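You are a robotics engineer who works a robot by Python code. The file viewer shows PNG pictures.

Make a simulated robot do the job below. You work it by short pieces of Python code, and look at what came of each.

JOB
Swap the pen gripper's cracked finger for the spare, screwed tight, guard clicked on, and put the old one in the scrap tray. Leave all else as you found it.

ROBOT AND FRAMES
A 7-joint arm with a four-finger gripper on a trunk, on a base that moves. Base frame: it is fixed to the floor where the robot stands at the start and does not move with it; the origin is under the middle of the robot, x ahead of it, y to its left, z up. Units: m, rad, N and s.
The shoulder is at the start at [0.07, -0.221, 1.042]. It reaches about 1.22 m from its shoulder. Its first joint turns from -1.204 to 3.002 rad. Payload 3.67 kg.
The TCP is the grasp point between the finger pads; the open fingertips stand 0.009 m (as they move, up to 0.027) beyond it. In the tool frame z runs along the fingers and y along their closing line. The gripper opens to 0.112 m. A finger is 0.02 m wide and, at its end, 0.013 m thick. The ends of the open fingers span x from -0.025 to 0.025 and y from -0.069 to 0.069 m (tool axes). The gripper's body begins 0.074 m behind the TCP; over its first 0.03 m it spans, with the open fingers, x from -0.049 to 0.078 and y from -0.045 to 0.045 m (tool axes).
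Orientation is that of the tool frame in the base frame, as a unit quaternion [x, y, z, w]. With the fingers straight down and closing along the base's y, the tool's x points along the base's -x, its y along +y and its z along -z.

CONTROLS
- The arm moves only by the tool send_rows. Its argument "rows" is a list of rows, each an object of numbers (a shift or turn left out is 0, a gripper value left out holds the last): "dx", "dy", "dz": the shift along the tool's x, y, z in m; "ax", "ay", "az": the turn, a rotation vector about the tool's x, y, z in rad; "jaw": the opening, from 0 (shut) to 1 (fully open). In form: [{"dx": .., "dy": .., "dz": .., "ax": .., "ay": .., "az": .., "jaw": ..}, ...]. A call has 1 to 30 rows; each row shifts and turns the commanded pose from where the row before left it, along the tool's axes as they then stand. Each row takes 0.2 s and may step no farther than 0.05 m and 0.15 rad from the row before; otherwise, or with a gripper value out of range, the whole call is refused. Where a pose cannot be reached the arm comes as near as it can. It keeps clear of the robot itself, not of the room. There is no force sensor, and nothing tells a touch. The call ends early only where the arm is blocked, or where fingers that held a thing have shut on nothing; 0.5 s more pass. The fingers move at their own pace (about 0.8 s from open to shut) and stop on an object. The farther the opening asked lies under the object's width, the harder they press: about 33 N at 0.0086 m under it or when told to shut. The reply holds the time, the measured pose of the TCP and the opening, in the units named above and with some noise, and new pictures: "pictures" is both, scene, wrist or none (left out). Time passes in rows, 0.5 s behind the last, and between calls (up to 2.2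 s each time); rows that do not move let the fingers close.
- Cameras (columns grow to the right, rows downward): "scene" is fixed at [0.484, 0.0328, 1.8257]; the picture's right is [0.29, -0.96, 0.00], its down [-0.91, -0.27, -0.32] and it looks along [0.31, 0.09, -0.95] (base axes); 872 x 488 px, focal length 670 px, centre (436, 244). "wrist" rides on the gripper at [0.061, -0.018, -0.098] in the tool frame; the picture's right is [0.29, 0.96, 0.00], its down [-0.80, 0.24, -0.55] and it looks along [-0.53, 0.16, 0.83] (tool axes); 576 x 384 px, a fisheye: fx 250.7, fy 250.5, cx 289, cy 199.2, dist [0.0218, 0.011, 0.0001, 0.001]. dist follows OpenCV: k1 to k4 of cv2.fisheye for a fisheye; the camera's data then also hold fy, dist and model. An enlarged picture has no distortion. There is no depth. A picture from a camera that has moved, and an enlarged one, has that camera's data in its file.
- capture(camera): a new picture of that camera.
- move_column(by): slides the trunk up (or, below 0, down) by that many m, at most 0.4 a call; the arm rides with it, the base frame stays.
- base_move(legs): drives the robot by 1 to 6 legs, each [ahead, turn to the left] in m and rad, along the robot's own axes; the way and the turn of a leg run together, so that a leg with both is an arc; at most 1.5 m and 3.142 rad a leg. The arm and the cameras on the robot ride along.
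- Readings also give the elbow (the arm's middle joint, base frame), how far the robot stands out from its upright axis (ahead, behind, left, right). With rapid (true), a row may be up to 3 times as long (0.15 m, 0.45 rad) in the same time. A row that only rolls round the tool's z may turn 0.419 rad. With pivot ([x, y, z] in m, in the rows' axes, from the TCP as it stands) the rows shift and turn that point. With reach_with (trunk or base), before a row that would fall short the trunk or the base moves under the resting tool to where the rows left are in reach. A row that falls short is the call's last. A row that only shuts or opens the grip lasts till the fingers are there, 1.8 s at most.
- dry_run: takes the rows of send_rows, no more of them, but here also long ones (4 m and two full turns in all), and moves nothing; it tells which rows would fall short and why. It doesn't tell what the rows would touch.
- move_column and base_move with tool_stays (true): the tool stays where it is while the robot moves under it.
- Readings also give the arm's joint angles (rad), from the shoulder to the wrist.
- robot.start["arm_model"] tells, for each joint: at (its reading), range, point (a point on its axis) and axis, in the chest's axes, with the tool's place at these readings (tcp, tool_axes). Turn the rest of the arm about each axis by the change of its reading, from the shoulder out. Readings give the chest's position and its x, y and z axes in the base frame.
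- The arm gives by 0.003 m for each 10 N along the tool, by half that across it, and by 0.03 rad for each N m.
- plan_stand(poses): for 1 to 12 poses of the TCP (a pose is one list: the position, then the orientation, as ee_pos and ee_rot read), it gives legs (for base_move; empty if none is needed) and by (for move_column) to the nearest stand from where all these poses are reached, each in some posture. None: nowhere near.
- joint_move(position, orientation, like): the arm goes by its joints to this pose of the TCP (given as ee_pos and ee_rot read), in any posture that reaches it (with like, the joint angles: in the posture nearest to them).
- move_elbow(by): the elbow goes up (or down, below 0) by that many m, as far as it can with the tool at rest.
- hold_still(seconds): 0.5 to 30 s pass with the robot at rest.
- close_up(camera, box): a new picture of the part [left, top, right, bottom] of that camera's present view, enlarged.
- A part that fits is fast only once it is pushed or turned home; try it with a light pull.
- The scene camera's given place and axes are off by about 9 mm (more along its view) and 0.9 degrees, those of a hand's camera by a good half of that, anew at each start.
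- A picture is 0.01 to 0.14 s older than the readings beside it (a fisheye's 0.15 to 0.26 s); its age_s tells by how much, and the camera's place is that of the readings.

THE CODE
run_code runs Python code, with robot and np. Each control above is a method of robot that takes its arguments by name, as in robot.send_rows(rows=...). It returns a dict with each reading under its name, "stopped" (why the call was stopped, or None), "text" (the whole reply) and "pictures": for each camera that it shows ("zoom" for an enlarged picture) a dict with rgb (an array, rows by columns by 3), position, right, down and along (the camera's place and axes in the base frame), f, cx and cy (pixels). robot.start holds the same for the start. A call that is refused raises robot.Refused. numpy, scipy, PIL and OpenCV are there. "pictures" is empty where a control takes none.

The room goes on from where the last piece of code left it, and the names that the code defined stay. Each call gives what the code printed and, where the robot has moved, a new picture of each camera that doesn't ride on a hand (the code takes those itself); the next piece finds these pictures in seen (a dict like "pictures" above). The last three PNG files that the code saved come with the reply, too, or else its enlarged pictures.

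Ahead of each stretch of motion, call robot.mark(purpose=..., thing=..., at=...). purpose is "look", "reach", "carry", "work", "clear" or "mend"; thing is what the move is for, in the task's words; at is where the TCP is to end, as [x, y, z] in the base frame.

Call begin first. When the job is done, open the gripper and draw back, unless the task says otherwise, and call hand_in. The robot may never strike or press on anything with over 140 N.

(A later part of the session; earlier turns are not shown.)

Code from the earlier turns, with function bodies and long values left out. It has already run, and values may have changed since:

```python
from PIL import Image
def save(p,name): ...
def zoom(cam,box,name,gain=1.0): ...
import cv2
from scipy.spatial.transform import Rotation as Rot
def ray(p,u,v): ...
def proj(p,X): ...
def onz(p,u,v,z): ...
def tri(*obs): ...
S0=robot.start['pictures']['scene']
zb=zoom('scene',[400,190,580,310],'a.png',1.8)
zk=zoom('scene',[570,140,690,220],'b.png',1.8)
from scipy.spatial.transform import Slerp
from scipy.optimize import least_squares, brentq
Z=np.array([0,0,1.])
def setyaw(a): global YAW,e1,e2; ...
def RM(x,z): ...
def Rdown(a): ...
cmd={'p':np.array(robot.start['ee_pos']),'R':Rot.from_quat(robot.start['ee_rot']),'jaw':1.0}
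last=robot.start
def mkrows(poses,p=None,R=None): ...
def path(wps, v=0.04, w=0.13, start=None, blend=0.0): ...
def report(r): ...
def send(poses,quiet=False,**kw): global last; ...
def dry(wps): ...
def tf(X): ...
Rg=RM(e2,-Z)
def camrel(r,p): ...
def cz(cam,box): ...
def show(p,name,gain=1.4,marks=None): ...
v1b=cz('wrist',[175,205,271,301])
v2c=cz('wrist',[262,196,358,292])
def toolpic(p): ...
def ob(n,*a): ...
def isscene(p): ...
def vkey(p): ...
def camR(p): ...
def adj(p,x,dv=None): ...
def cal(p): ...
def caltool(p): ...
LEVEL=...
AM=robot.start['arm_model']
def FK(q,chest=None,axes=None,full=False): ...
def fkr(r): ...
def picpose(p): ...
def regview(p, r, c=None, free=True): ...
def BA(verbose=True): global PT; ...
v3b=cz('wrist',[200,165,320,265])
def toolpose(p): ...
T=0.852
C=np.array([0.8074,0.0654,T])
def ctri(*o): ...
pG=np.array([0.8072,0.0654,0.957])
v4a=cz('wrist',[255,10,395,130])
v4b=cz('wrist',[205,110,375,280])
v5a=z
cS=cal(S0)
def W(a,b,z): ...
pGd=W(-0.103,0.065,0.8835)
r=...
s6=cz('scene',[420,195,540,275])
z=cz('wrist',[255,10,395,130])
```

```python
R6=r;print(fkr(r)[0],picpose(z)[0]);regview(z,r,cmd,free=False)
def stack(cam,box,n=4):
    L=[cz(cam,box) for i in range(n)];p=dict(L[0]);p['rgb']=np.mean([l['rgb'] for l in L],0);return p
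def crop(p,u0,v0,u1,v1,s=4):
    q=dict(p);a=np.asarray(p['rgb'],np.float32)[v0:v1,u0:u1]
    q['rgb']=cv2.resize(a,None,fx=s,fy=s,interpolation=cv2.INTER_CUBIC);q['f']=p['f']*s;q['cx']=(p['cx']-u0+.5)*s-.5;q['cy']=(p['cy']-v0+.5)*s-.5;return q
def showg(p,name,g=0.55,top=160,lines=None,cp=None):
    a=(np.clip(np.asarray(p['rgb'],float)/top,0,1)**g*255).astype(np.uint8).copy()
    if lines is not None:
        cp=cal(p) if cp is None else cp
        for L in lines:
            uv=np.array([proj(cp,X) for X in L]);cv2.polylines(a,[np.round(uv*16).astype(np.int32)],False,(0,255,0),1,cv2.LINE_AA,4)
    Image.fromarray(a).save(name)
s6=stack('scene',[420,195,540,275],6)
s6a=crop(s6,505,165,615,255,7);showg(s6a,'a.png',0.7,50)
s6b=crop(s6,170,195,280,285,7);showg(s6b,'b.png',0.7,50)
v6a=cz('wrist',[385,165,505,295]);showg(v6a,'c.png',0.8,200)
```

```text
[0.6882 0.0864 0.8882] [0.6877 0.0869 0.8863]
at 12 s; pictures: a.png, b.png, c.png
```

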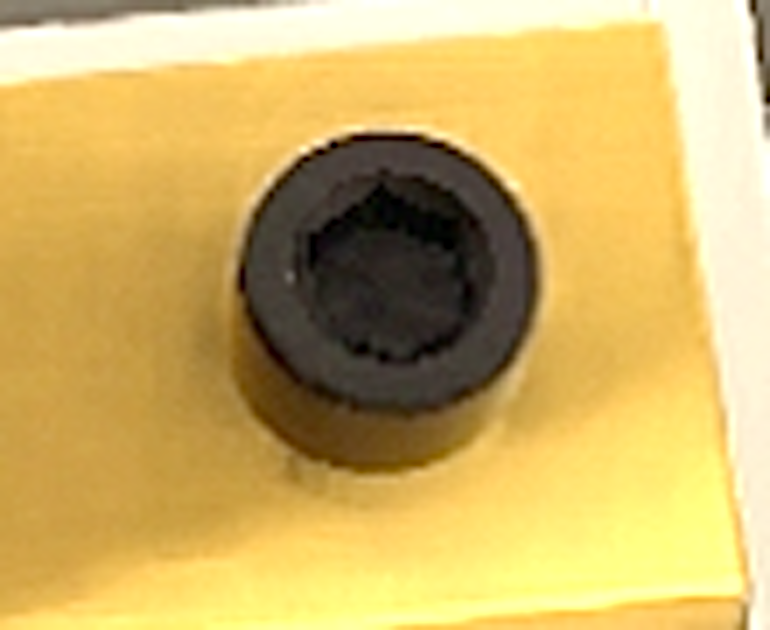

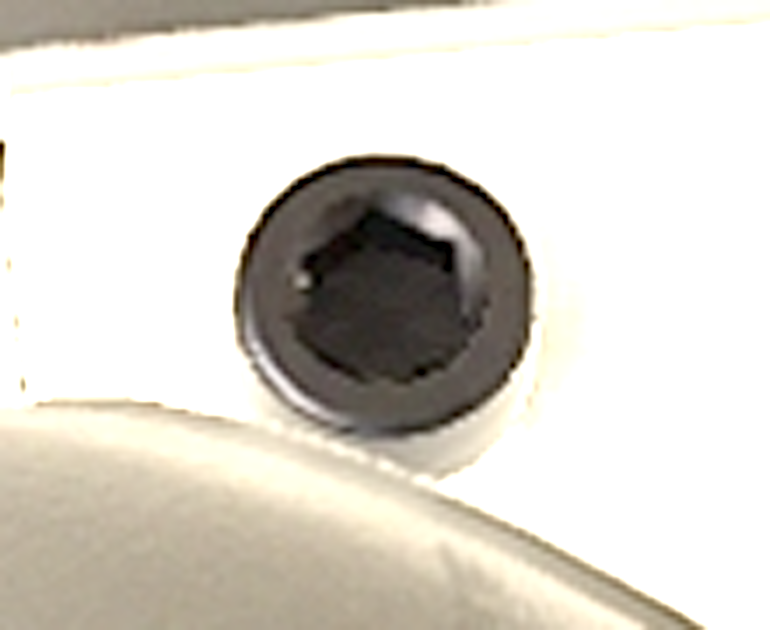

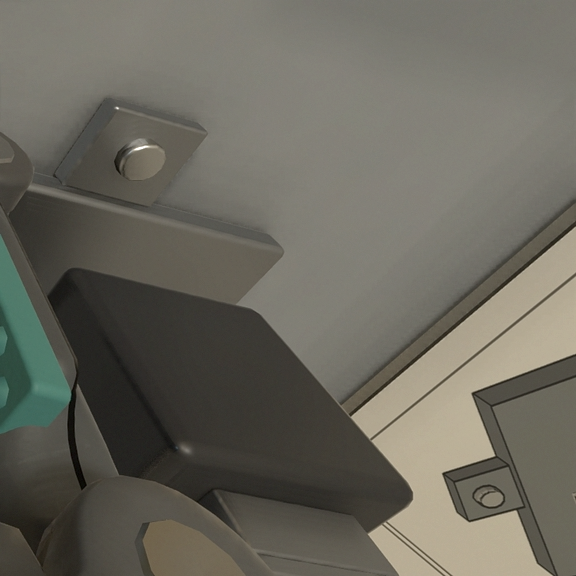

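```python
ob('boltL',(v6a,143,162));ob('tabF',(v6a,115,107));ob('tabB',(v6a,207,132));ob('p5bR',(v6a,491,497))
ob('railLF',(zk,315,416),(v2c,130,237),(v1b,361,378))
ob('keyTip',(zk,226,326),(v2c,210,237),(v1b,422,402),(v3b,445,542))
BA(['gFL','gBL','gFR','gBR','gFLb','tabF','spC','spA','key5','railLF','keyTip'])
ck=cal(zk);cv=cal(v2c);zc=PT['key5'][2]-0.0025
for n,(u,v,dz) in dict(tip=(226,326,0),five=(414,303,.0025),long1=(300,319,0),long2=(545,294,0),sh1=(558,172,0),sh2=(578,262,0),RLfl=(329,393,-.0025),RLfr=(364,390,-.0025),RLbl=(274,143,-.0025),RLbr=(312,140,-.0025),RRfl=(578,369,-.0025),RRfr=(613,366,-.0025),RRbl=(520,121,-.0025),RRbr=(556,117,-.0025)).items():
    X=onz(ck,u,v,zc+dz);print(n,X,tf(X))
for o in [((zk,333,237),(v2c,243,322)),((zk,523,222),(v2c,209,397))]:
    X,e=ctri(*o);print(tf(X),e)
c6=cal(s6a)
for zz in (0.948,0.950,0.952,0.954):print(zz,tf(onz(c6,390,271,zz)),tf(onz(cal(s6b),385,297,zz)),np.linalg.norm(onz(c6,237,271,zz)-onz(c6,543,271,zz)))
kz=stack('scene',[585,150,675,215],4);showg(crop(kz,180,100,680,420,2),'a.png',0.6,110)
showg(crop(v2c,100,215,260,475,4),'b.png',0.6,110)
```

```text
cost 59.65469883881227 w [ 2.0854  0.1121 -3.9979  0.7494  5.0201  0.1891] sd [0.4202 0.473  1.387  2.0211 2.7279 1.4468] 
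s [ 0.8341 -1.5616 23.4869  2.5554 12.3697  0.5258] fp [ 0.0313  0.1325 -0.1922  0.1442] ptsd [1.2306 1.2368 1.7123]
[0.3143 0.3658 1.2939] [ 0.04 -0.09  0.05 -0.78 -0.76 -0.83]
[0.6039 0.2044 1.2227] [-1.41  0.7   0.64  4.75  0.31  7.98]
[0.6465 0.1364 0.9838] [ 0.7  -0.07  0.55  0.6  -1.75 -3.28]
[0.7461 0.121  1.1902] [ 0.97 -0.63 -1.47  0.48  3.11 -1.87]
[0.765  0.1154 1.1007] [-0.29  0.62  0.34 -2.58  0.12  0.24]
[0.7662 0.114  1.0852] [ 0.13 -0.26 -0.2  -1.21 -0.58 -0.2 ]
[0.7671 0.1163 1.0531] [-0.31 -0.23 -0.09  0.8  -0.91 -0.6 ]
gFL [0.7684 0.1103 0.955 ] [[2.4, -0.6], [-0.7, -0.9], [1.1, -1.0], [0.5, -0.2], [-0.7, 0.3]]
gBL [0.803  0.1247 0.9549] [[-0.5, -0.6], [0.0, 0.1], [-0.6, 1.1], [0.0, 0.1], [0.1, -0.8]]
gFR [0.812  0.0061 0.9549] [[0.2, 0.8], [-0.4, 1.5], [0.5, 0.2], [0.3, -0.5], [-0.3, -0.3]]
gBR [0.8467 0.0207 0.9549] [[-0.4, -0.6], [-0.4, 0.1]]
gFLb [0.7682 0.1101 0.9256] [[-0.8, 0.7], [-0.3, 0.4], [0.4, -0.8], [0.1, 0.7], [-0.1, 0.2]]
tabF [0.7654 0.1353 0.8546] [[0.2, 0.1], [-0.9, -0.3], [-0.5, 0.1], [-0.2, -0.6], [0.1, 0.2], [0.8, 0.5], [0.4, -0.3]]
key5 [ 0.9671 -0.1369  0.8721] [[-0.1, -0.1], [-0.3, -0.2], [0.1, 0.0]]
spA [ 0.836  -0.0572  0.8585] [[0.5, -0.9], [0.2, -1.2], [-0.0, -0.7], [-1.2, -0.3]]
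spC [ 0.7994 -0.0457  0.8515] [[0.2, 0.9], [0.2, -0.4], [0.5, 0.4], [-0.1, 0.5]]
railLF [ 0.9403 -0.1229  0.8507] [[-0.2, -0.1], [0.0, 0.7], [-0.2, -0.8]]
keyTip [ 0.9489 -0.0938  0.869 ] [[-0.0, 0.3], [0.2, -0.1], [-0.3, -0.1], [0.4, 0.3]]
tip [ 0.9487 -0.0937  0.8696] [ 0.069  -0.2013  0.0176]
five [ 0.9671 -0.1369  0.8721] [ 0.0693 -0.2483  0.0201]
long1 [ 0.9559 -0.111   0.8696] [ 0.0689 -0.22    0.0176]
long2 [ 0.9803 -0.1683  0.8696] [ 0.0693 -0.2823  0.0176]
sh1 [ 1.0143 -0.1652  0.8696] [ 0.1019 -0.2926  0.0176]
sh2 [ 0.9913 -0.1746  0.8696] [ 0.077  -0.2923  0.0176]
RLfl [ 0.9397 -0.1223  0.8671] [ 0.0496 -0.2242  0.0151]
RLfr [ 0.943  -0.1305  0.8671] [ 0.0495 -0.2331  0.0151]
RLbl [ 1.0027 -0.0951  0.8671] [ 0.1183 -0.2235  0.0151]
RLbr [ 1.0064 -0.1042  0.8671] [ 0.1181 -0.2332  0.0151]
RRfl [ 0.9639 -0.1805  0.8671] [ 0.0495 -0.2872  0.0151]
RRfr [ 0.9673 -0.1887  0.8671] [ 0.0494 -0.2961  0.0151]
RRbl [ 1.0269 -0.1538  0.8671] [ 0.1179 -0.2869  0.0151]
RRbr [ 1.0307 -0.1624  0.8671] [ 0.1181 -0.2963  0.0151]
[ 0.0902 -0.2325  0.0177] [0.0002 0.0002]
[ 0.0972 -0.2881 -0.0002] [0.0005 0.0005]
0.948 [ 0.0004 -0.0378  0.096 ] [0.0002 0.0376 0.096 ] 0.009769306894068358
0.95 [-0.0003 -0.0375  0.098 ] [-0.0005  0.0378  0.098 ] 0.009746480078234893
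0.952 [-0.001  -0.0372  0.1   ] [-0.0012  0.0379  0.1   ] 0.009723653262401459
0.954 [-0.0018 -0.0369  0.102 ] [-0.002  0.038  0.102] 0.009700826446567994
at 12 s; pictures: a.png, b.png
```

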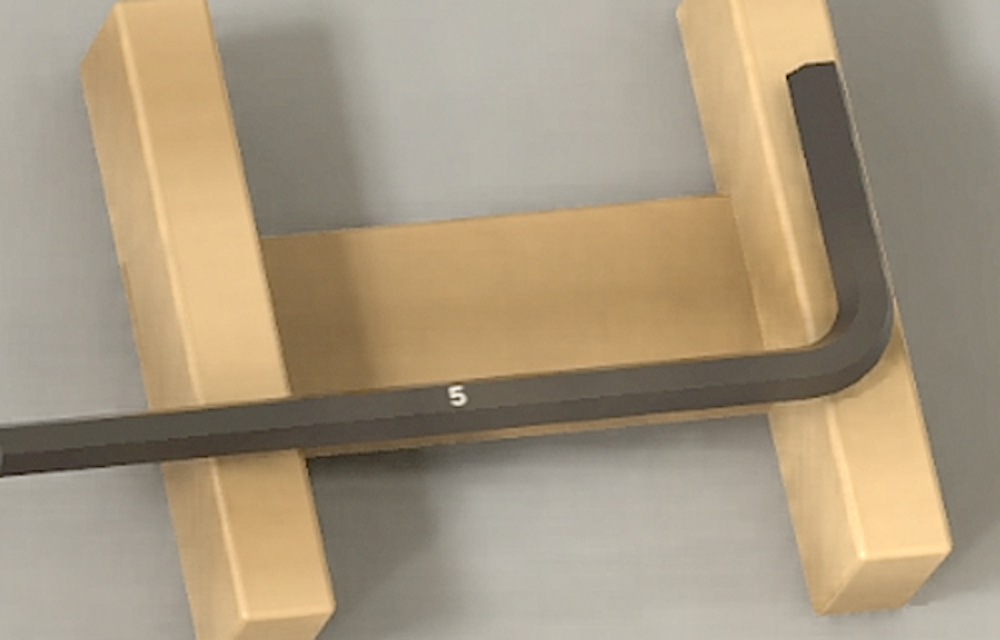

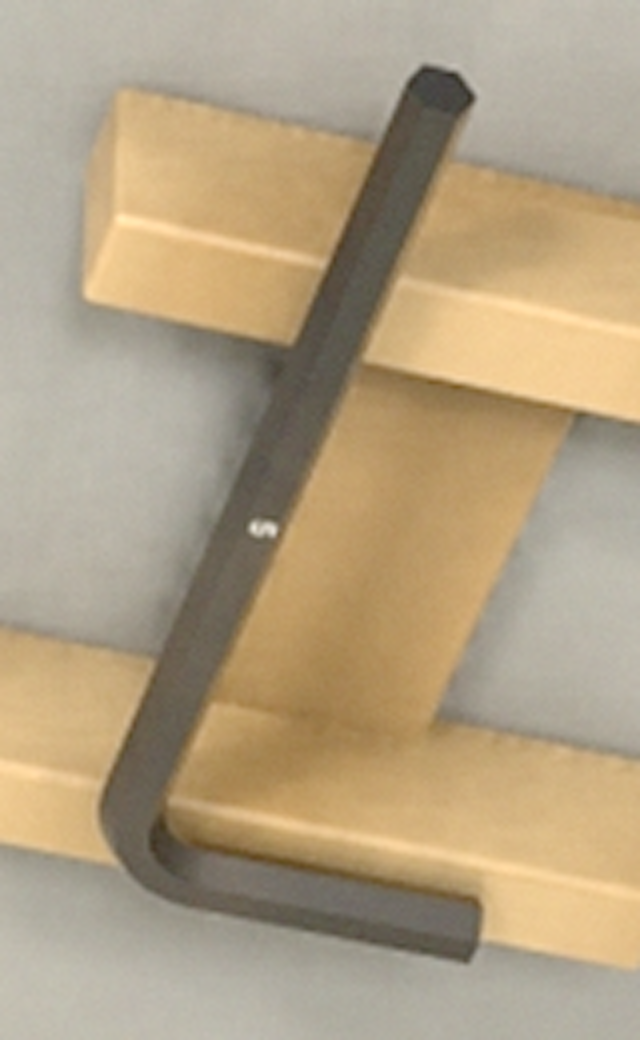

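```python
T=0.851;C=np.array([0.8075,0.0654,T]);setyaw(np.radians(22.72))
Rk=RM(e2+Z,e2-Z);Ri=Rk*Rot.from_rotvec([0,0,np.pi]);Rh=Rk*Rot.from_rotvec([0,0,np.pi/2])
CORN=np.array([-0.025,0,0.027])
pK=W(0.069,-0.2714,0.8581)-Rk.apply(CORN)
tipT=Rk.inv().apply(W(0.069,-0.2013,0.8696)-pK);print(pK,tipT)
SC=W(0,-0.0377,0.949)
pI=SC-Ri.apply(tipT);print(pI,tf(pI))
seq=[(W(-0.103,0.065,0.97),Rg),(W(-0.02,-0.10,1.06),Rg),(pK+[0,0,0.06],Rk),(pK,Rk),(pK+[0,0,0.12],Rk),(pI+[0.05,-0.1,0.06],Rh),(pI+[0,0,0.02],Ri),(pI,Ri)]
r=dry(seq);print(r.keys())
def IK(P,Q,q0,chest=None):
    q0=np.array(q0,float);rg=np.array(AM['range'])
    def f(q):
        p,R=FK(q,chest);return np.r_[(p-P)*100,(R*Q.inv()).as_rotvec()*30,(q-q0)*0.1]
    s=least_squares(f,np.clip(q0,rg[:,0]+1e-3,rg[:,1]-1e-3),bounds=(rg[:,0],rg[:,1]));return s.x,np.abs(s.fun[:6]).max()
q=last['joint angles']
for P,Q in seq+[(SC+[0,0,0.1],RM(e1,-Z))]:
    q,e=IK(P,Q,q);print(q.round(2),round(e,3),tf(FK(q,full=True)[2][3]))
```

```text
[ 0.9765 -0.1596  0.8949] [ 0.0327 -0.      0.0684]
[0.8318 0.0073 1.0205] [-0.     -0.063   0.1695]
every row is in reach
dict_keys(['stopped', 'text', 'every row is in reach', 'pictures'])
[ 1.99  0.35  1.35  1.73  1.95  1.45 -0.66] 0.0 [-0.422  -0.2926  0.3866]
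[ 2.01  0.42  1.36  1.39  1.97  1.62 -1.03] 0.0 [-0.4479 -0.3173  0.3926]
[ 1.62  0.39  1.64  0.64  2.32  1.74 -1.61] 0.001 [-0.3984 -0.322   0.2196]
[ 1.56  0.4   1.63  0.66  2.31  1.69 -1.65] 0.0 [-0.401  -0.326   0.1898]
[ 1.68  0.36  1.64  0.58  2.33  1.8  -1.59] 0.0 [-0.3922 -0.3107  0.2503]
[1.91 0.53 1.32 1.09 2.64 1.52 0.15] 0.001 [-0.4706 -0.3634  0.3407]
[2.05 0.45 1.05 1.3  2.86 1.25 1.68] 0.001 [-0.4654 -0.3302  0.3995]
[2.04 0.45 1.04 1.31 2.85 1.23 1.67] 0.0 [-0.4633 -0.333   0.3912]
[2.19 0.25 1.05 1.36 2.23 1.41 0.49] 0.0 [-0.4347 -0.2376  0.472 ]
at 12 s; pictures: scene
```

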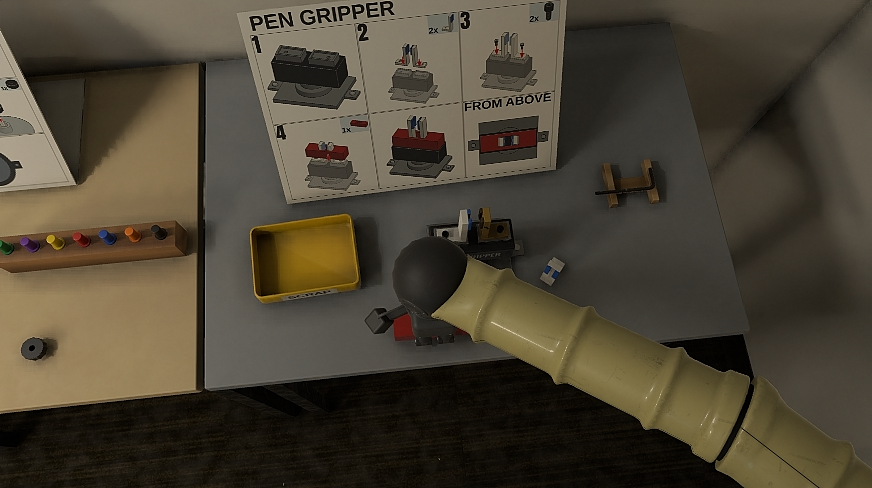

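```python
robot.mark(purpose='clear',thing='guard',at=W(-0.103,0.065,0.94).tolist())
r=send([[cmd['p'],Rg,0.55]]+path([(W(-0.103,0.065,0.94),Rg,None,0.03)]))
robot.mark(purpose='reach',thing='hex key',at=pK.tolist())
r=send(path([(W(-0.095,0.03,1.02),Rg,None),(W(-0.06,-0.03,1.055),Rg,None),(W(-0.012,-0.107,1.05),Rg,None)],v=0.045),pictures='both')
V7=r['pictures'];R7=r;regview(V7['wrist'],r,cmd);save(V7['wrist'],'a.png')
def wz(X,half=48,n=1,base=None):
    base=robot.capture(camera='wrist')['pictures']['wrist'] if base is None else base
    u,v=proj(cal(base),X);u=np.clip(u,half,576-half);v=np.clip(v,half,384-half)
    return stack('wrist',[u-half,v-half,u+half,v+half],n)
def sz(X,half=40,n=1):
    u,v=proj(cal(S0),X);return stack('scene',[u-half,v-half*0.56,u+half,v+half*0.56],n)
v7a=wz(SC,40,3,V7['wrist']);showg(v7a,'b.png',0.6,180)
v7b=wz(W(0,0.04,0.9),55,1,V7['wrist']);showg(v7b,'c.png',0.6,220)
```

```text
t 13.9 stop None pos [0.6896, 0.0858, 0.939] dp mm [ 2.2  0.2 -1. ] da mrad [ 1.7 -1.1 -2. ] gap 0.0614 q [1.962, 0.351, 1.325, 1.744, 1.918, 1.41, -0.646]
t 15.8 stop None pos [0.8368, -0.0378, 1.0514] dp mm [-1.   0.1  1.4] da mrad [ 3.9  2.2 -2. ] gap 0.0614 q [1.998, 0.415, 1.353, 1.368, 1.963, 1.613, -1.047]
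at 16 s; pictures: scene, a.png, b.png, c.png
```

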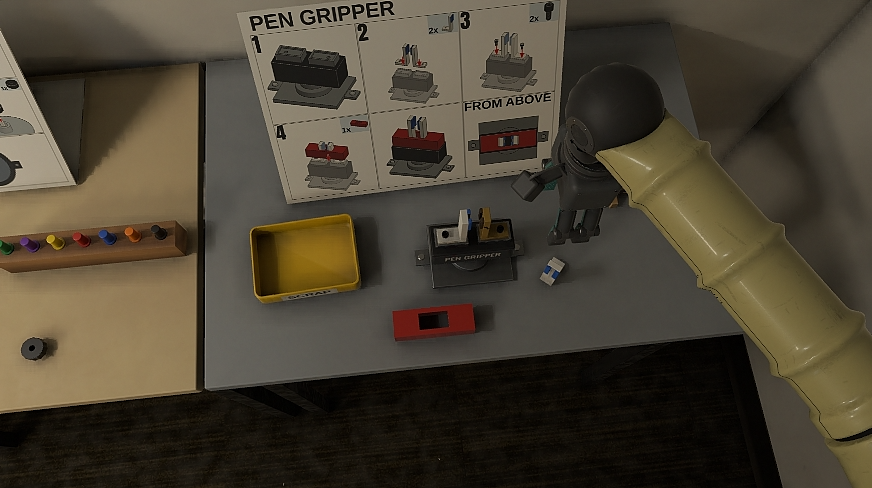

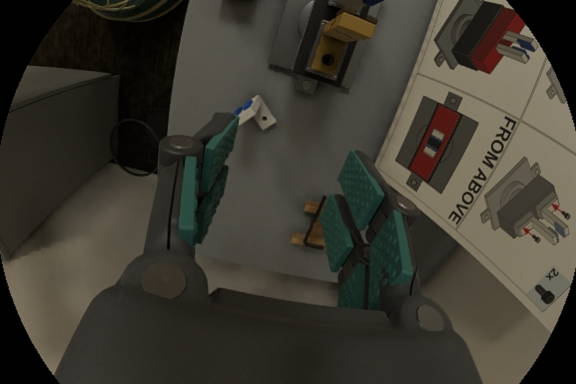

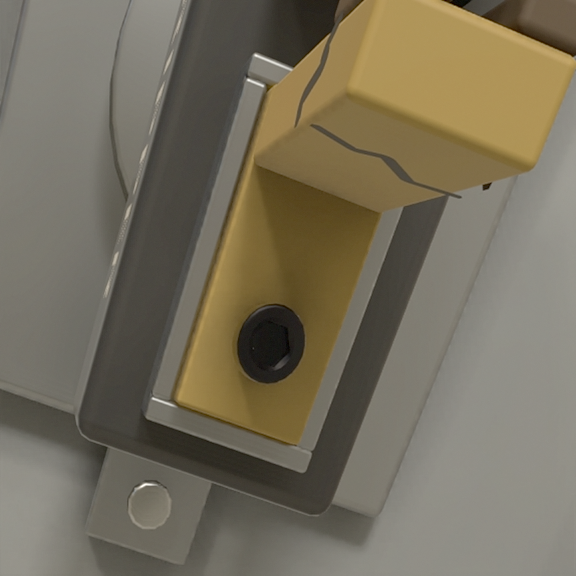

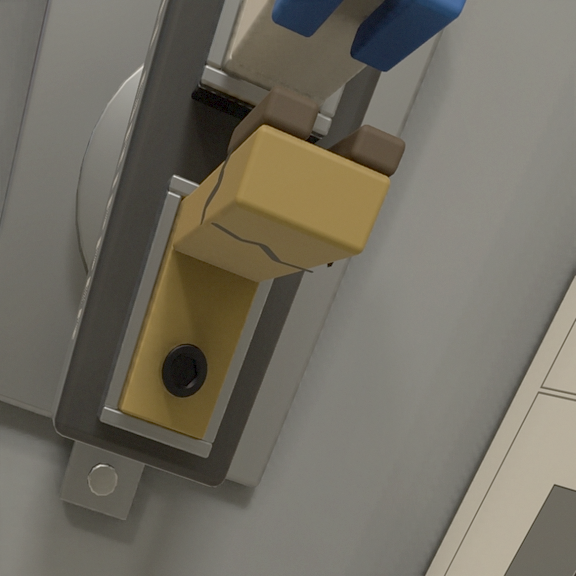

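```python
v7c=cz('wrist',[215,70,305,160]);showg(v7c,'a.png',0.8,220)
v7d=cz('wrist',[385,65,505,190]);showg(v7d,'b.png',0.8,220)
s7=stack('scene',[385,195,575,350],2);showg(s7,'c.png',0.7,160)
def pred(z,m=0):
    h,w=np.asarray(z['rgb']).shape[:2];c=cal(z)
    print({n:proj(c,X).round(0).tolist() for n,X in PT.items() if (np.abs(proj(c,X)-[w/2,h/2])<[w/2,h/2]).all()})
pred(v7c);pred(v7d);pred(s7)
```

```text
{'gFR': [514.0, 41.0], 'spHole': [323.0, 326.0], 'spA': [391.0, 343.0], 'spB': [316.0, 394.0], 'spC': [284.0, 173.0]}
{'p5bR': [243.0, 85.0], 'faL': [261.0, 238.0], 'faR': [89.0, 509.0], 'div': [135.0, 161.0]}
{'gFL': [288.0, 163.0], 'gBL': [279.0, 81.0], 'gFR': [551.0, 137.0], 'gBR': [538.0, 55.0], 'gFLb': [288.0, 185.0], 'boltL': [251.0, 194.0], 'tabF': [234.0, 222.0], 'tabB': [229.0, 175.0], 'wFL': [370.0, 139.0], 'wBL': [363.0, 88.0], 'spHole': [675.0, 224.0], 'spA': [668.0, 195.0], 'spB': [704.0, 217.0], 'spC': [624.0, 264.0], 'wFR': [465.0, 130.0], 'railLF': [846.0, 42.0]}
at 16 s; pictures: a.png, b.png, c.png
```

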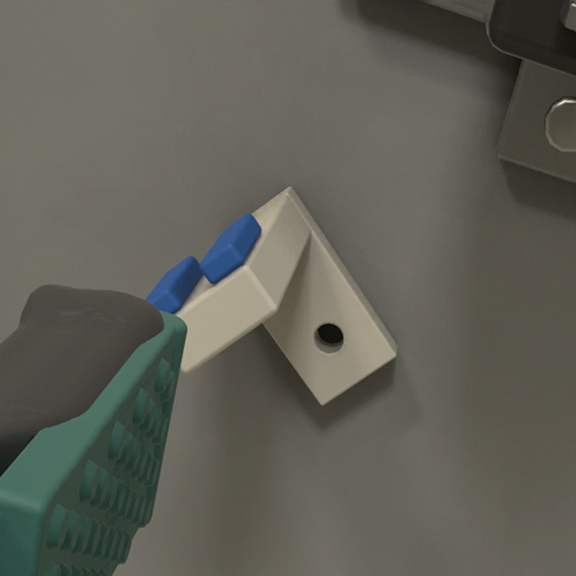

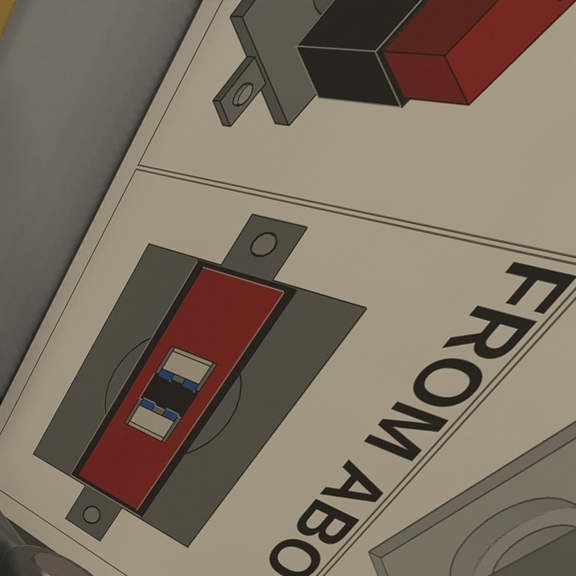

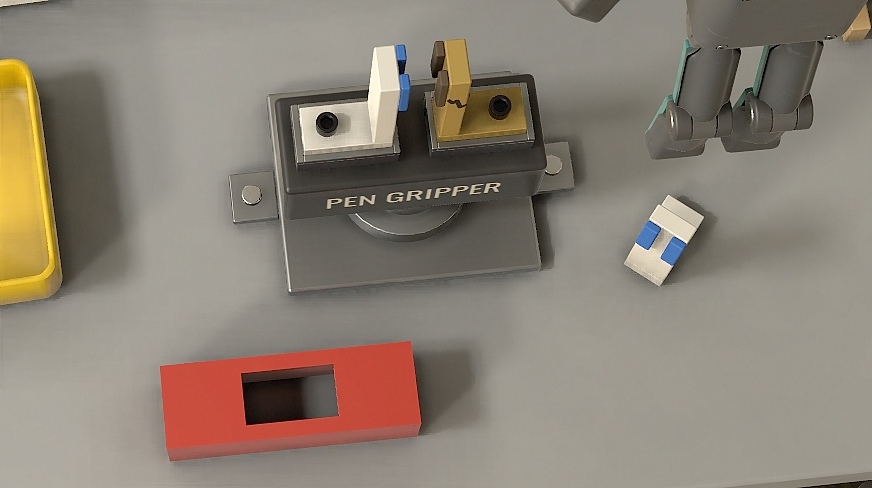

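```python
ob('spHole',(v7c,329,338));ob('spA',(v7c,397,355));ob('spB',(v7c,322,405));ob('spC',(v7c,290,186))
ob('p5bR',(v7d,245,94));ob('faL',(v7d,264,245));ob('faR',(v7d,92,515));ob('div',(v7d,137,167))
ob('screw',(v7a,272,343),(s6,560.3,203.3));ob('ftF',(v7a,176,404),(s6,611,250));ob('ftB',(v7a,300,444),(s6,599,168));ob('postF',(v7a,255,165),(s6,485,259))
ob('pkF',(v7a,143,417),(s6,627,270));ob('pkB',(v7a,306,472),(s6,611,159));ob('boltR',(v7a,149,505),(s6,662,319));ob('tabRF',(v7a,86,534),(s6,704,364));ob('tabRB',(v7a,185,564),(s6,692,274))
LEVEL[1]+=['tabRF','tabRB'];LEVEL+=[['boltL','boltR'],['ftF','ftB','postF'],['pkF','pkB']]
pK1=pK+[0,0,0.035]
robot.mark(purpose='reach',thing='hex key',at=pK.tolist())
Rmid=Slerp([0,1],Rot.concatenate([Rg,Rk]))(0.6)
r=send(path([(W(0.045,-0.22,1.0),Rmid,0.28),(pK1,Rk,None)],v=0.035),pictures='both')
V8=r['pictures'];R8=r;regview(V8['wrist'],r,cmd);save(V8['wrist'],'a.png')
v8a=wz(W(0.075,-0.225,0.868),55,2,V8['wrist']);showg(v8a,'b.png',0.7,200)
v8b=wz(W(0.075,-0.28,0.868),55,2,V8['wrist']);showg(v8b,'c.png',0.7,200)
pred(v8a);pred(V8['wrist'])
```

```text
t 17.7 stop None pos [0.9763, -0.1602, 0.9286] dp mm [-0.2 -0.6 -1.3] da mrad [ 1.1 -2.8  1.2] gap 0.0315 q [1.611, 0.398, 1.585, 0.653, 2.356, 1.702, -1.641]
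{'key5': [225.0, 427.0], 'railLF': [121.0, 298.0], 'keyTip': [284.0, 155.0]}
{'faL': [398.0, 1.0], 'faR': [406.0, 66.0], 'frBR': [353.0, 94.0], 'shBR': [347.0, 103.0], 'div': [357.0, 15.0], 'key5': [276.0, 179.0], 'spHole': [199.0, 40.0], 'spA': [214.0, 42.0], 'spB': [196.0, 50.0], 'spC': [196.0, 26.0], 'railLF': [256.0, 153.0], 'keyTip': [288.0, 125.0]}
at 18 s; pictures: scene, a.png, b.png, c.png
```

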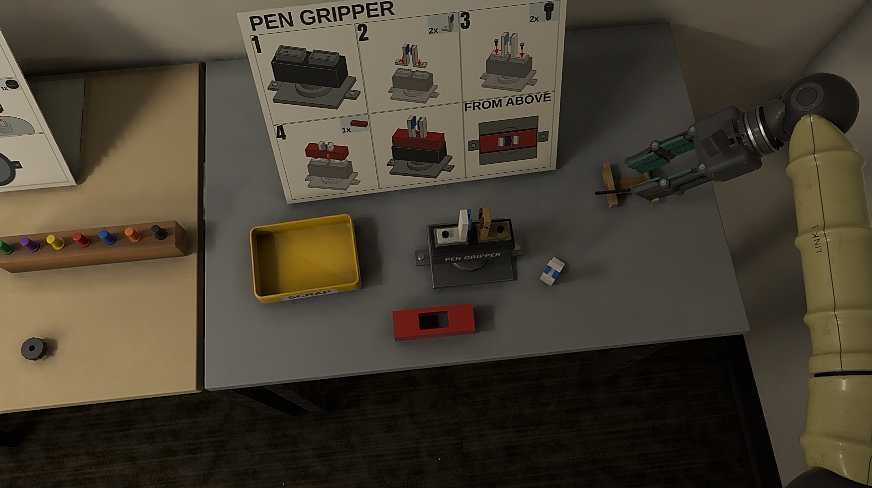

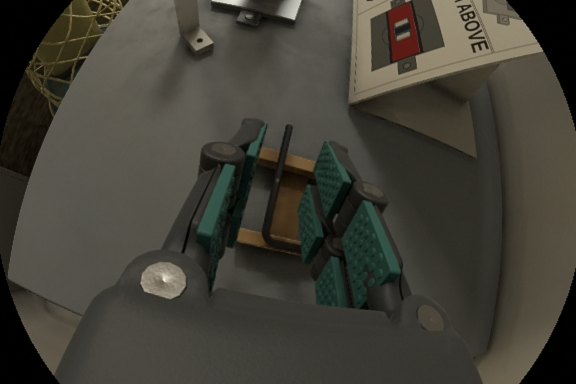

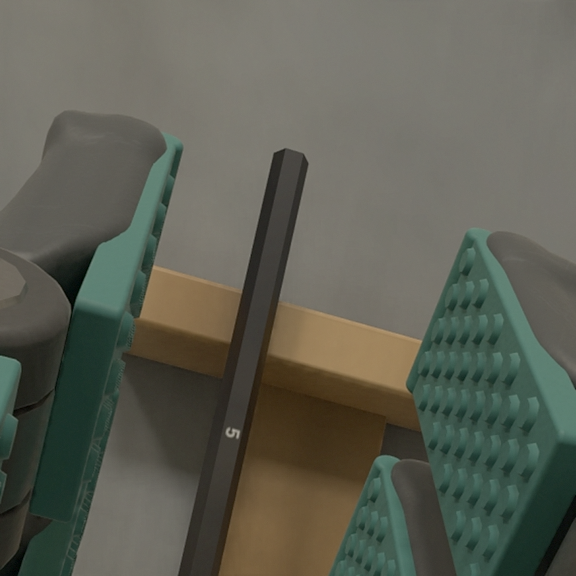

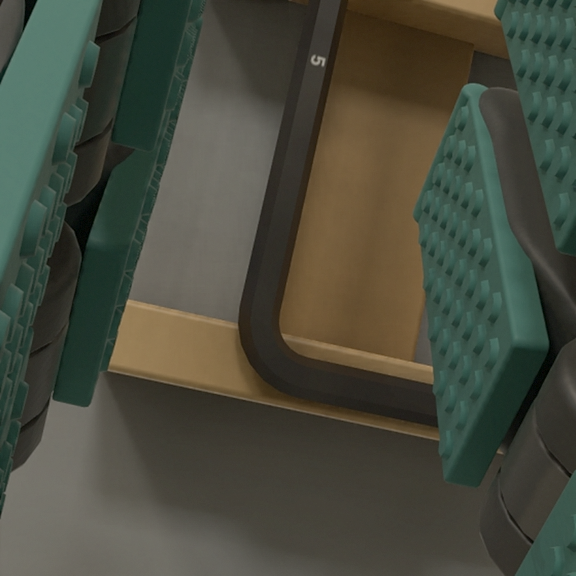

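```python
v8c=cz('wrist',[175,0,285,70]);showg(v8c,'a.png',0.8,220)
v8d=cz('wrist',[335,10,435,110]);showg(v8d,'b.png',0.8,220)
s8=stack('scene',[590,100,760,215],2);showg(s8,'c.png',0.7,160)
pred(v8c);pred(v8d)
```

```text
{'spHole': [181.0, 341.0], 'spA': [252.0, 364.0], 'spB': [170.0, 400.0], 'spC': [153.0, 255.0]}
{'faR': [330.0, 358.0], 'frBR': [97.0, 509.0], 'shBR': [72.0, 546.0], 'div': [148.0, 121.0]}
at 18 s; pictures: a.png, b.png, c.png
```

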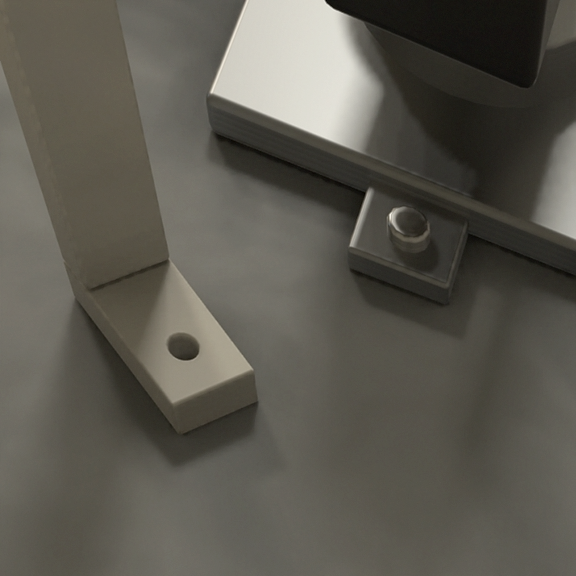

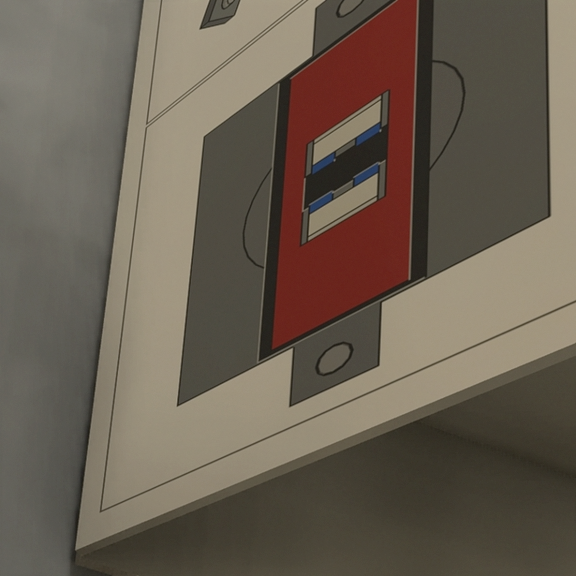

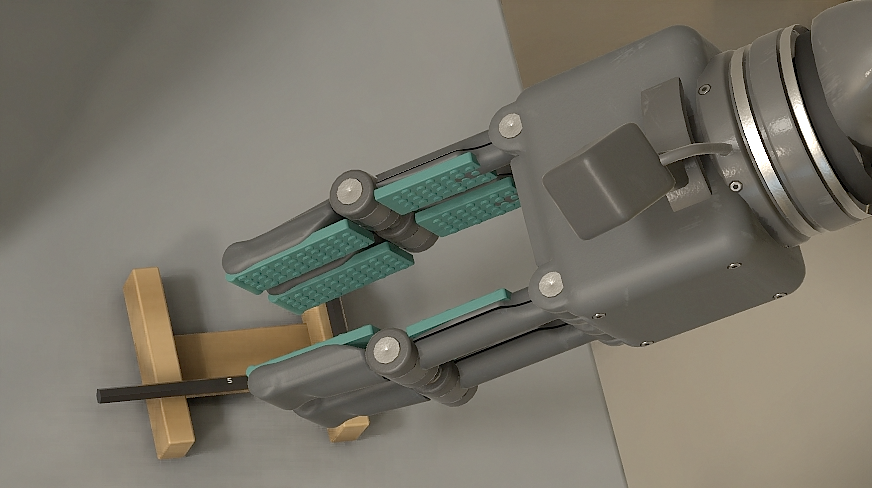

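```python
ob('spHole',(v8c,183,346));ob('spA',(v8c,254,370));ob('spB',(v8c,172,405));ob('boltR',(v8c,407,221));ob('tabRF',(v8c,348,250));ob('tabRB',(v8c,451,287))
ob('faR',(v8d,334,359));ob('frBR',(v8d,100,511));ob('shBR',(v8d,76,550));ob('div',(v8d,146,125))
ob('key5',(v8a,232,434));ob('keyTip',(v8a,290,161))
BA(['screw','key5'])
for n in PT:
    if n[:2] in('gF','gB','sp','ft','pk','po','sc','ke','ra','bo','ta','wF','wB'):print(n,PT[n],(tf(PT[n])*1e3).round(1))
P,Q=toolpose(V8['wrist']);print(P-cmd['p'],(Q*cmd['R'].inv()).as_rotvec())
def ony(p,u,v,y):
    o,d=ray(p,u,v); return o+d*(y-o[1])/d[1]
g=R8['finger_gap']/2
print(ony(caltool(v8a),183,141,-g),ony(caltool(v8a),467,230,g),ony(caltool(v8a),406,388,g),ony(caltool(v8a),375,458,g),ony(caltool(v8b),413,218,g),ony(caltool(v8b),443,478,g),ony(caltool(v8b),515,345,g))
zc=PT['key5'][2]-0.0025
print(tf(onz(cal(v8b),400,397,zc)),tf(onz(cal(v8b),262,290,zc)),tf(onz(cal(v8a),290,161,zc)))
```

```text
cost 84.74345809543361 w [ 1.7876  0.2546 -4.4972  1.143   7.0718 -0.217 ] sd [0.3477 0.4299 1.0942 1.6668 2.2126 1.3501] 
s [ 2.011  -1.1644 20.8358  3.3653 11.0524 -1.5661] fp [ 0.0888  0.1402 -0.0165 -0.001 ] ptsd [0.5336 0.5096 0.9762]
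[0.3143 0.3658 1.2939] [ 0.05 -0.1   0.06 -0.82 -0.89 -0.87]
[0.6039 0.2044 1.2227] [-1.83  0.59  1.03  3.92 -0.28  8.89]
[0.6465 0.1364 0.9838] [ 1.14 -0.15  0.48  0.32 -0.72 -3.01]
[0.7461 0.121  1.1902] [ 1.13 -0.71 -1.09 -0.06  2.85 -1.  ]
[0.765  0.1154 1.1007] [ 0.05  0.64  0.52 -3.15 -0.02  1.07]
[0.7662 0.114  1.0852] [ 0.31 -0.29 -0.2  -1.35 -1.34 -0.26]
[0.7671 0.1163 1.0531] [ 0.08 -0.19  0.01  0.41 -1.02  0.21]
[0.7951 0.0107 1.1488] [-1.16  0.43 -0.5   0.36  1.59  0.63]
[ 0.9685 -0.1905  1.0398] [-0.12 -0.19 -0.29  1.8   0.34 -1.36]
key5 [ 0.9686 -0.137   0.8722] [[0.1, -0.1], [-0.4, -0.3], [0.0, -0.0], [0.1, -0.1]]
screw [0.8224 0.0305 0.9495] [[0.3, -0.1], [0.4, 0.3]]
gFL [0.7686 0.1103 0.9553] [-18.5  56.5 104.3]
gBL [0.8032 0.1249 0.9553] [ 19.   56.5 104.3]
gFR [0.8125 0.006  0.9553] [-18.3 -56.7 104.3]
gBR [0.8473 0.0207 0.9552] [ 19.4 -56.6 104.2]
gFLb [0.7684 0.1102 0.9259] [-18.8  56.4  74.9]
boltL [0.7801 0.1312 0.8581] [ 0.2 71.2  7.1]
tabF [0.7656 0.1355 0.8549] [-11.6  80.8   3.9]
tabB [0.7871 0.1447 0.8548] [11.8 81.   3.8]
wFL [0.7889 0.0801 0.9553] [-11.5  20.7 104.3]
wBL [0.8106 0.0891 0.9552] [ 12.   20.7 104.2]
key5 [ 0.9686 -0.137   0.8722] [  70.4 -248.9   21.2]
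spHole [ 0.8237 -0.0636  0.8585] [ -34.9 -125.2    7.5]
spA [ 0.8369 -0.0573  0.8584] [ -20.3 -124.6    7.4]
spB [ 0.8312 -0.0762  0.8584] [ -32.9 -139.7    7.4]
spC [ 0.8001 -0.0459  0.8515] [-49.8 -99.9   0.5]
wFR [0.8048 0.0421 0.9557] [-11.6 -20.5 104.7]
railLF [ 0.9416 -0.123   0.8508] [  51.  -225.6   -0.2]
keyTip [ 0.9502 -0.0938  0.869 ] [  70.2 -202.    18. ]
screw [0.8224 0.0305 0.9495] [  0.3 -37.9  98.5]
ftF [0.8175 0.0164 0.9436] [ -9.7 -49.1  92.6]
ftB [0.8356 0.0244 0.9437] [ 10.1 -48.7  92.7]
postF [0.8066 0.044  0.9438] [ -9.1 -19.4  92.8]
pkF [0.8154 0.0119 0.9391] [-13.4 -52.4  88.1]
pkB [0.8401 0.0225 0.9391] [ 13.5 -52.2  88.1]
boltR [ 0.8354 -0.001   0.8582] [  0.1 -72.    7.2]
tabRF [ 0.8288 -0.0144  0.8548] [-11.2 -81.8   3.8]
tabRB [ 0.8504 -0.005   0.8549] [ 12.4 -81.5   3.9]
[-0.0008  0.0001 -0.0011] [ 0.0039 -0.0027 -0.0014]
[ 0.018  -0.0158  0.0501] [0.0249 0.0158 0.026 ] [0.0055 0.0158 0.0251] [-0.0051  0.0158  0.0264] [-0.0244  0.0158  0.025 ] [-0.0199  0.0158 -0.0216] [-0.0012  0.0158 -0.0231]
[ 0.0928 -0.2932  0.0187] [ 0.0701 -0.2827  0.0187] [ 0.0701 -0.2024  0.0187]
at 18 s; pictures: none, as the robot has not moved
```

```python
CORN=np.array([-0.0247,0,0.0263])
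pK=W(0.0706,-0.2725,0.8585)-Rk.apply(CORN)
robot.mark(purpose='reach',thing='hex key',at=pK.tolist())
r=send(path([(pK,Rk,0.2)],v=0.012)+[[pK,Rk,0.0]],pictures='both')
V9=r['pictures'];R9=r;regview(V9['wrist'],r,cmd);save(V9['wrist'],'a.png')
v9a=cz('wrist',[240,70,350,180]);showg(v9a,'b.png',0.7,200)
s9=stack('scene',[585,140,695,215],2);showg(s9,'c.png',0.7,160)
```

```text
t 19.4 stop None pos [0.978, -0.1601, 0.895] dp mm [-0.3 -0.4  0.4] da mrad [ 5.7 -0.6  1.9] gap 0.0065 q [1.576, 0.393, 1.583, 0.641, 2.347, 1.682, -1.669]
at 19 s; pictures: scene, a.png, b.png, c.png
```

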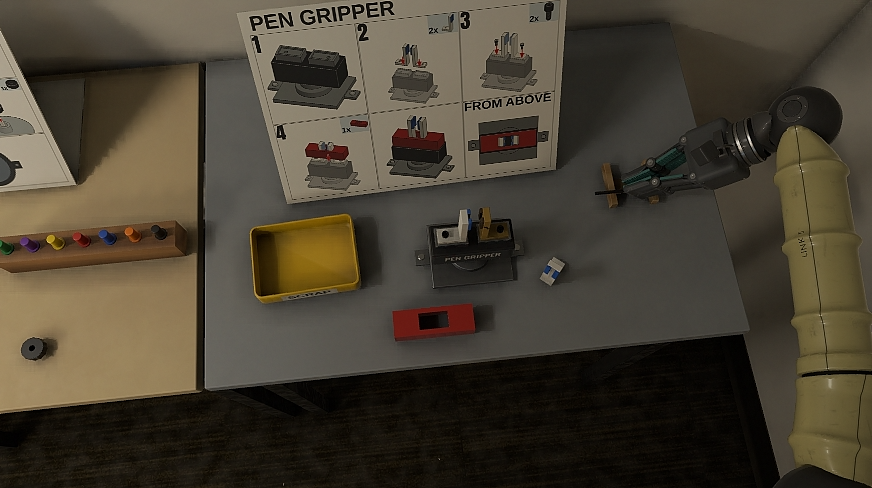

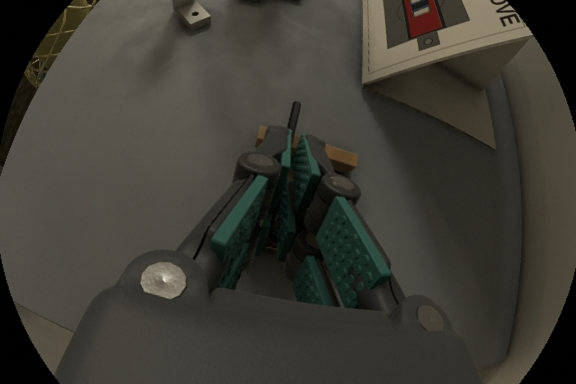

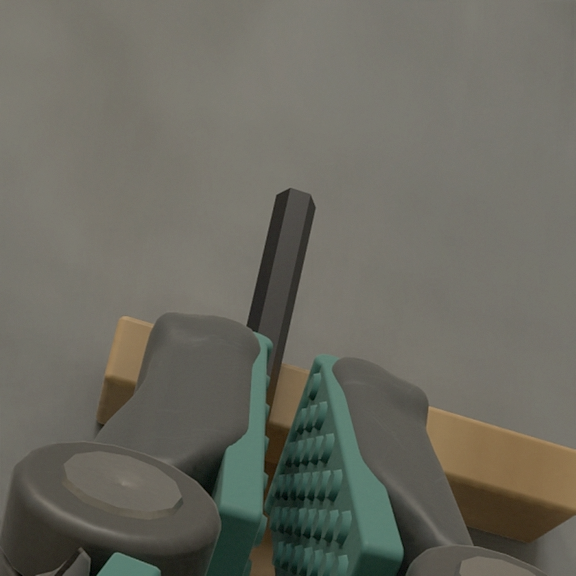

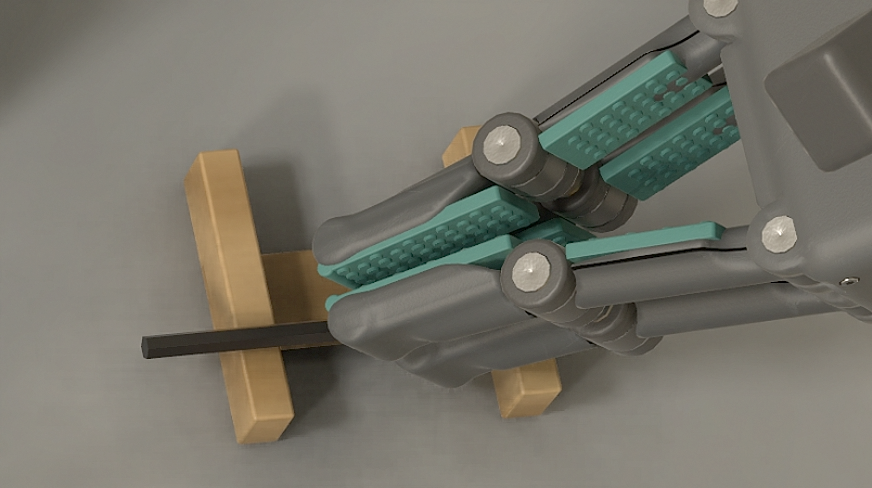

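```python
tipT=ony(caltool(v9a),296,201,0.0);print('y=0',tipT)
P,Q=toolpose(V9['wrist']);tipT=Q.inv().apply(onz(cal(v9a),296,201,0.8694)-P);print(tipT,Q.inv().apply(ctri((v9a,296,201),(s9,145,347))[0]-P))
SC=PT['screw'].copy()
pI=SC-Ri.apply(tipT)
robot.mark(purpose='carry',thing='hex key',at=pI.tolist())
r=send(path([(pK+[0,0,0.015],Rk,None,0.015),(pK+[0,0,0.045],Rk,None,0.03),(W(0.035,-0.185,1.02),Rh,None),(pI+[0,0,0.014],Ri,None)],w=0.145),pictures='both')
V10=r['pictures'];R10=r;regview(V10['wrist'],r,cmd);save(V10['wrist'],'a.png')
v10a=stack('wrist',[240,40,350,150],3);showg(v10a,'b.png',0.6,200)
s10=stack('scene',[440,180,560,260],3);showg(s10,'c.png',0.6,160)
```

```text
y=0 [0.0307 0.     0.0736]
[ 0.0318 -0.0006  0.0677] [0.0316 0.     0.0695]
t 24.7 stop None pos [0.8317, 0.0071, 1.0335] dp mm [ 0.   0.2 -0.3] da mrad [-2.3 -1.9 -2.7] gap 0.0065 q [1.861, 0.513, 1.382, 1.304, 2.569, 1.328, 1.859]
at 25 s; pictures: scene, a.png, b.png, c.png
```

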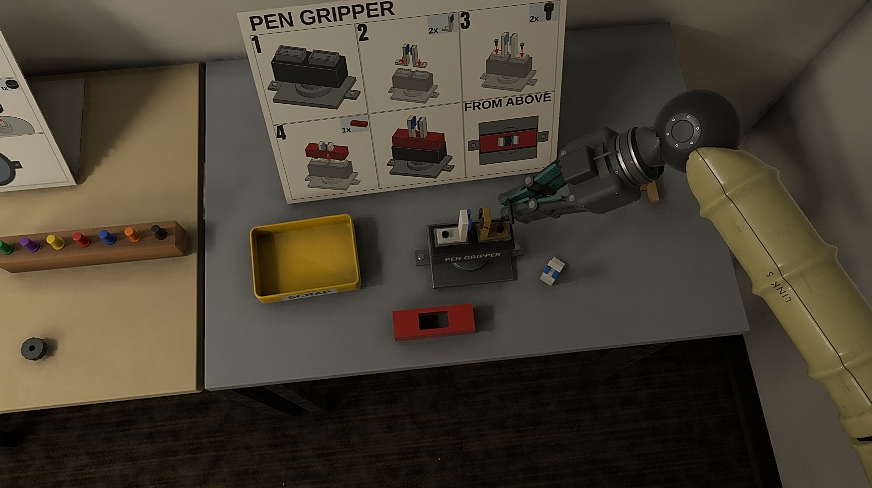

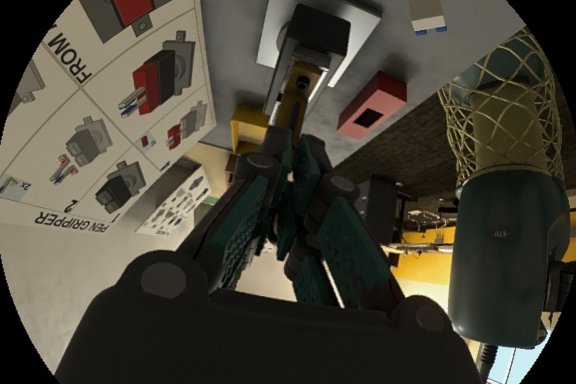

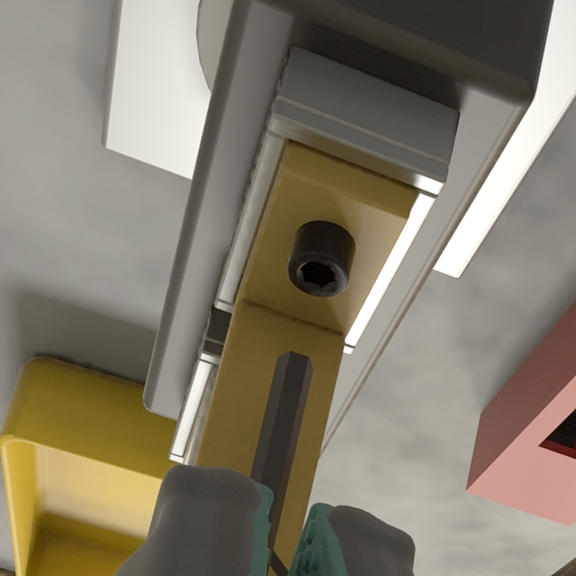

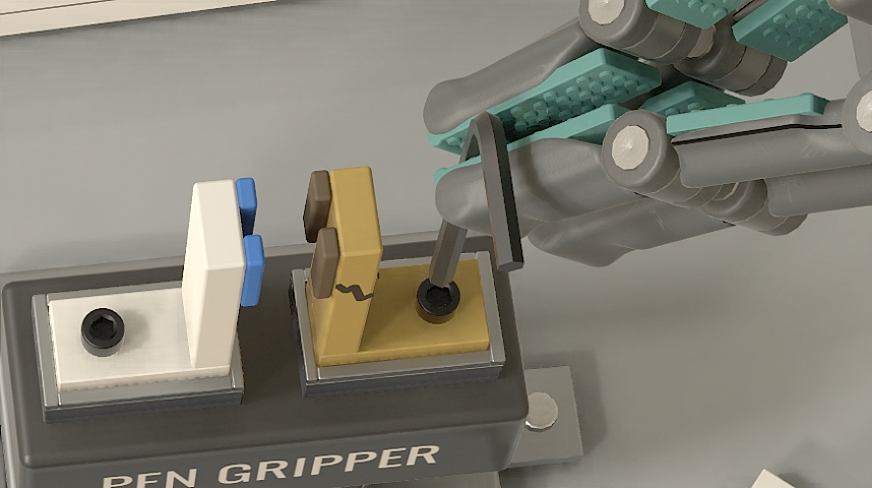

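```python
def circ(c,r,n=36,ph=0,ax=None):
    a=ph+np.linspace(0,2*np.pi,n+1)
    u,v=(e1,e2) if ax is None else ax
    return c+r*(np.outer(np.cos(a),u)+np.outer(np.sin(a),v))
ca=crop(v10a,240,205,380,400,4);showg(ca,'a.png',0.6,90)
cb=crop(s10,395,230,485,335,7);showg(cb,'b.png',0.6,70)
cc=crop(s10,430,95,545,285,4);showg(cc,'c.png',0.6,70)
```

```text
at 25 s; pictures: a.png, b.png, c.png
```

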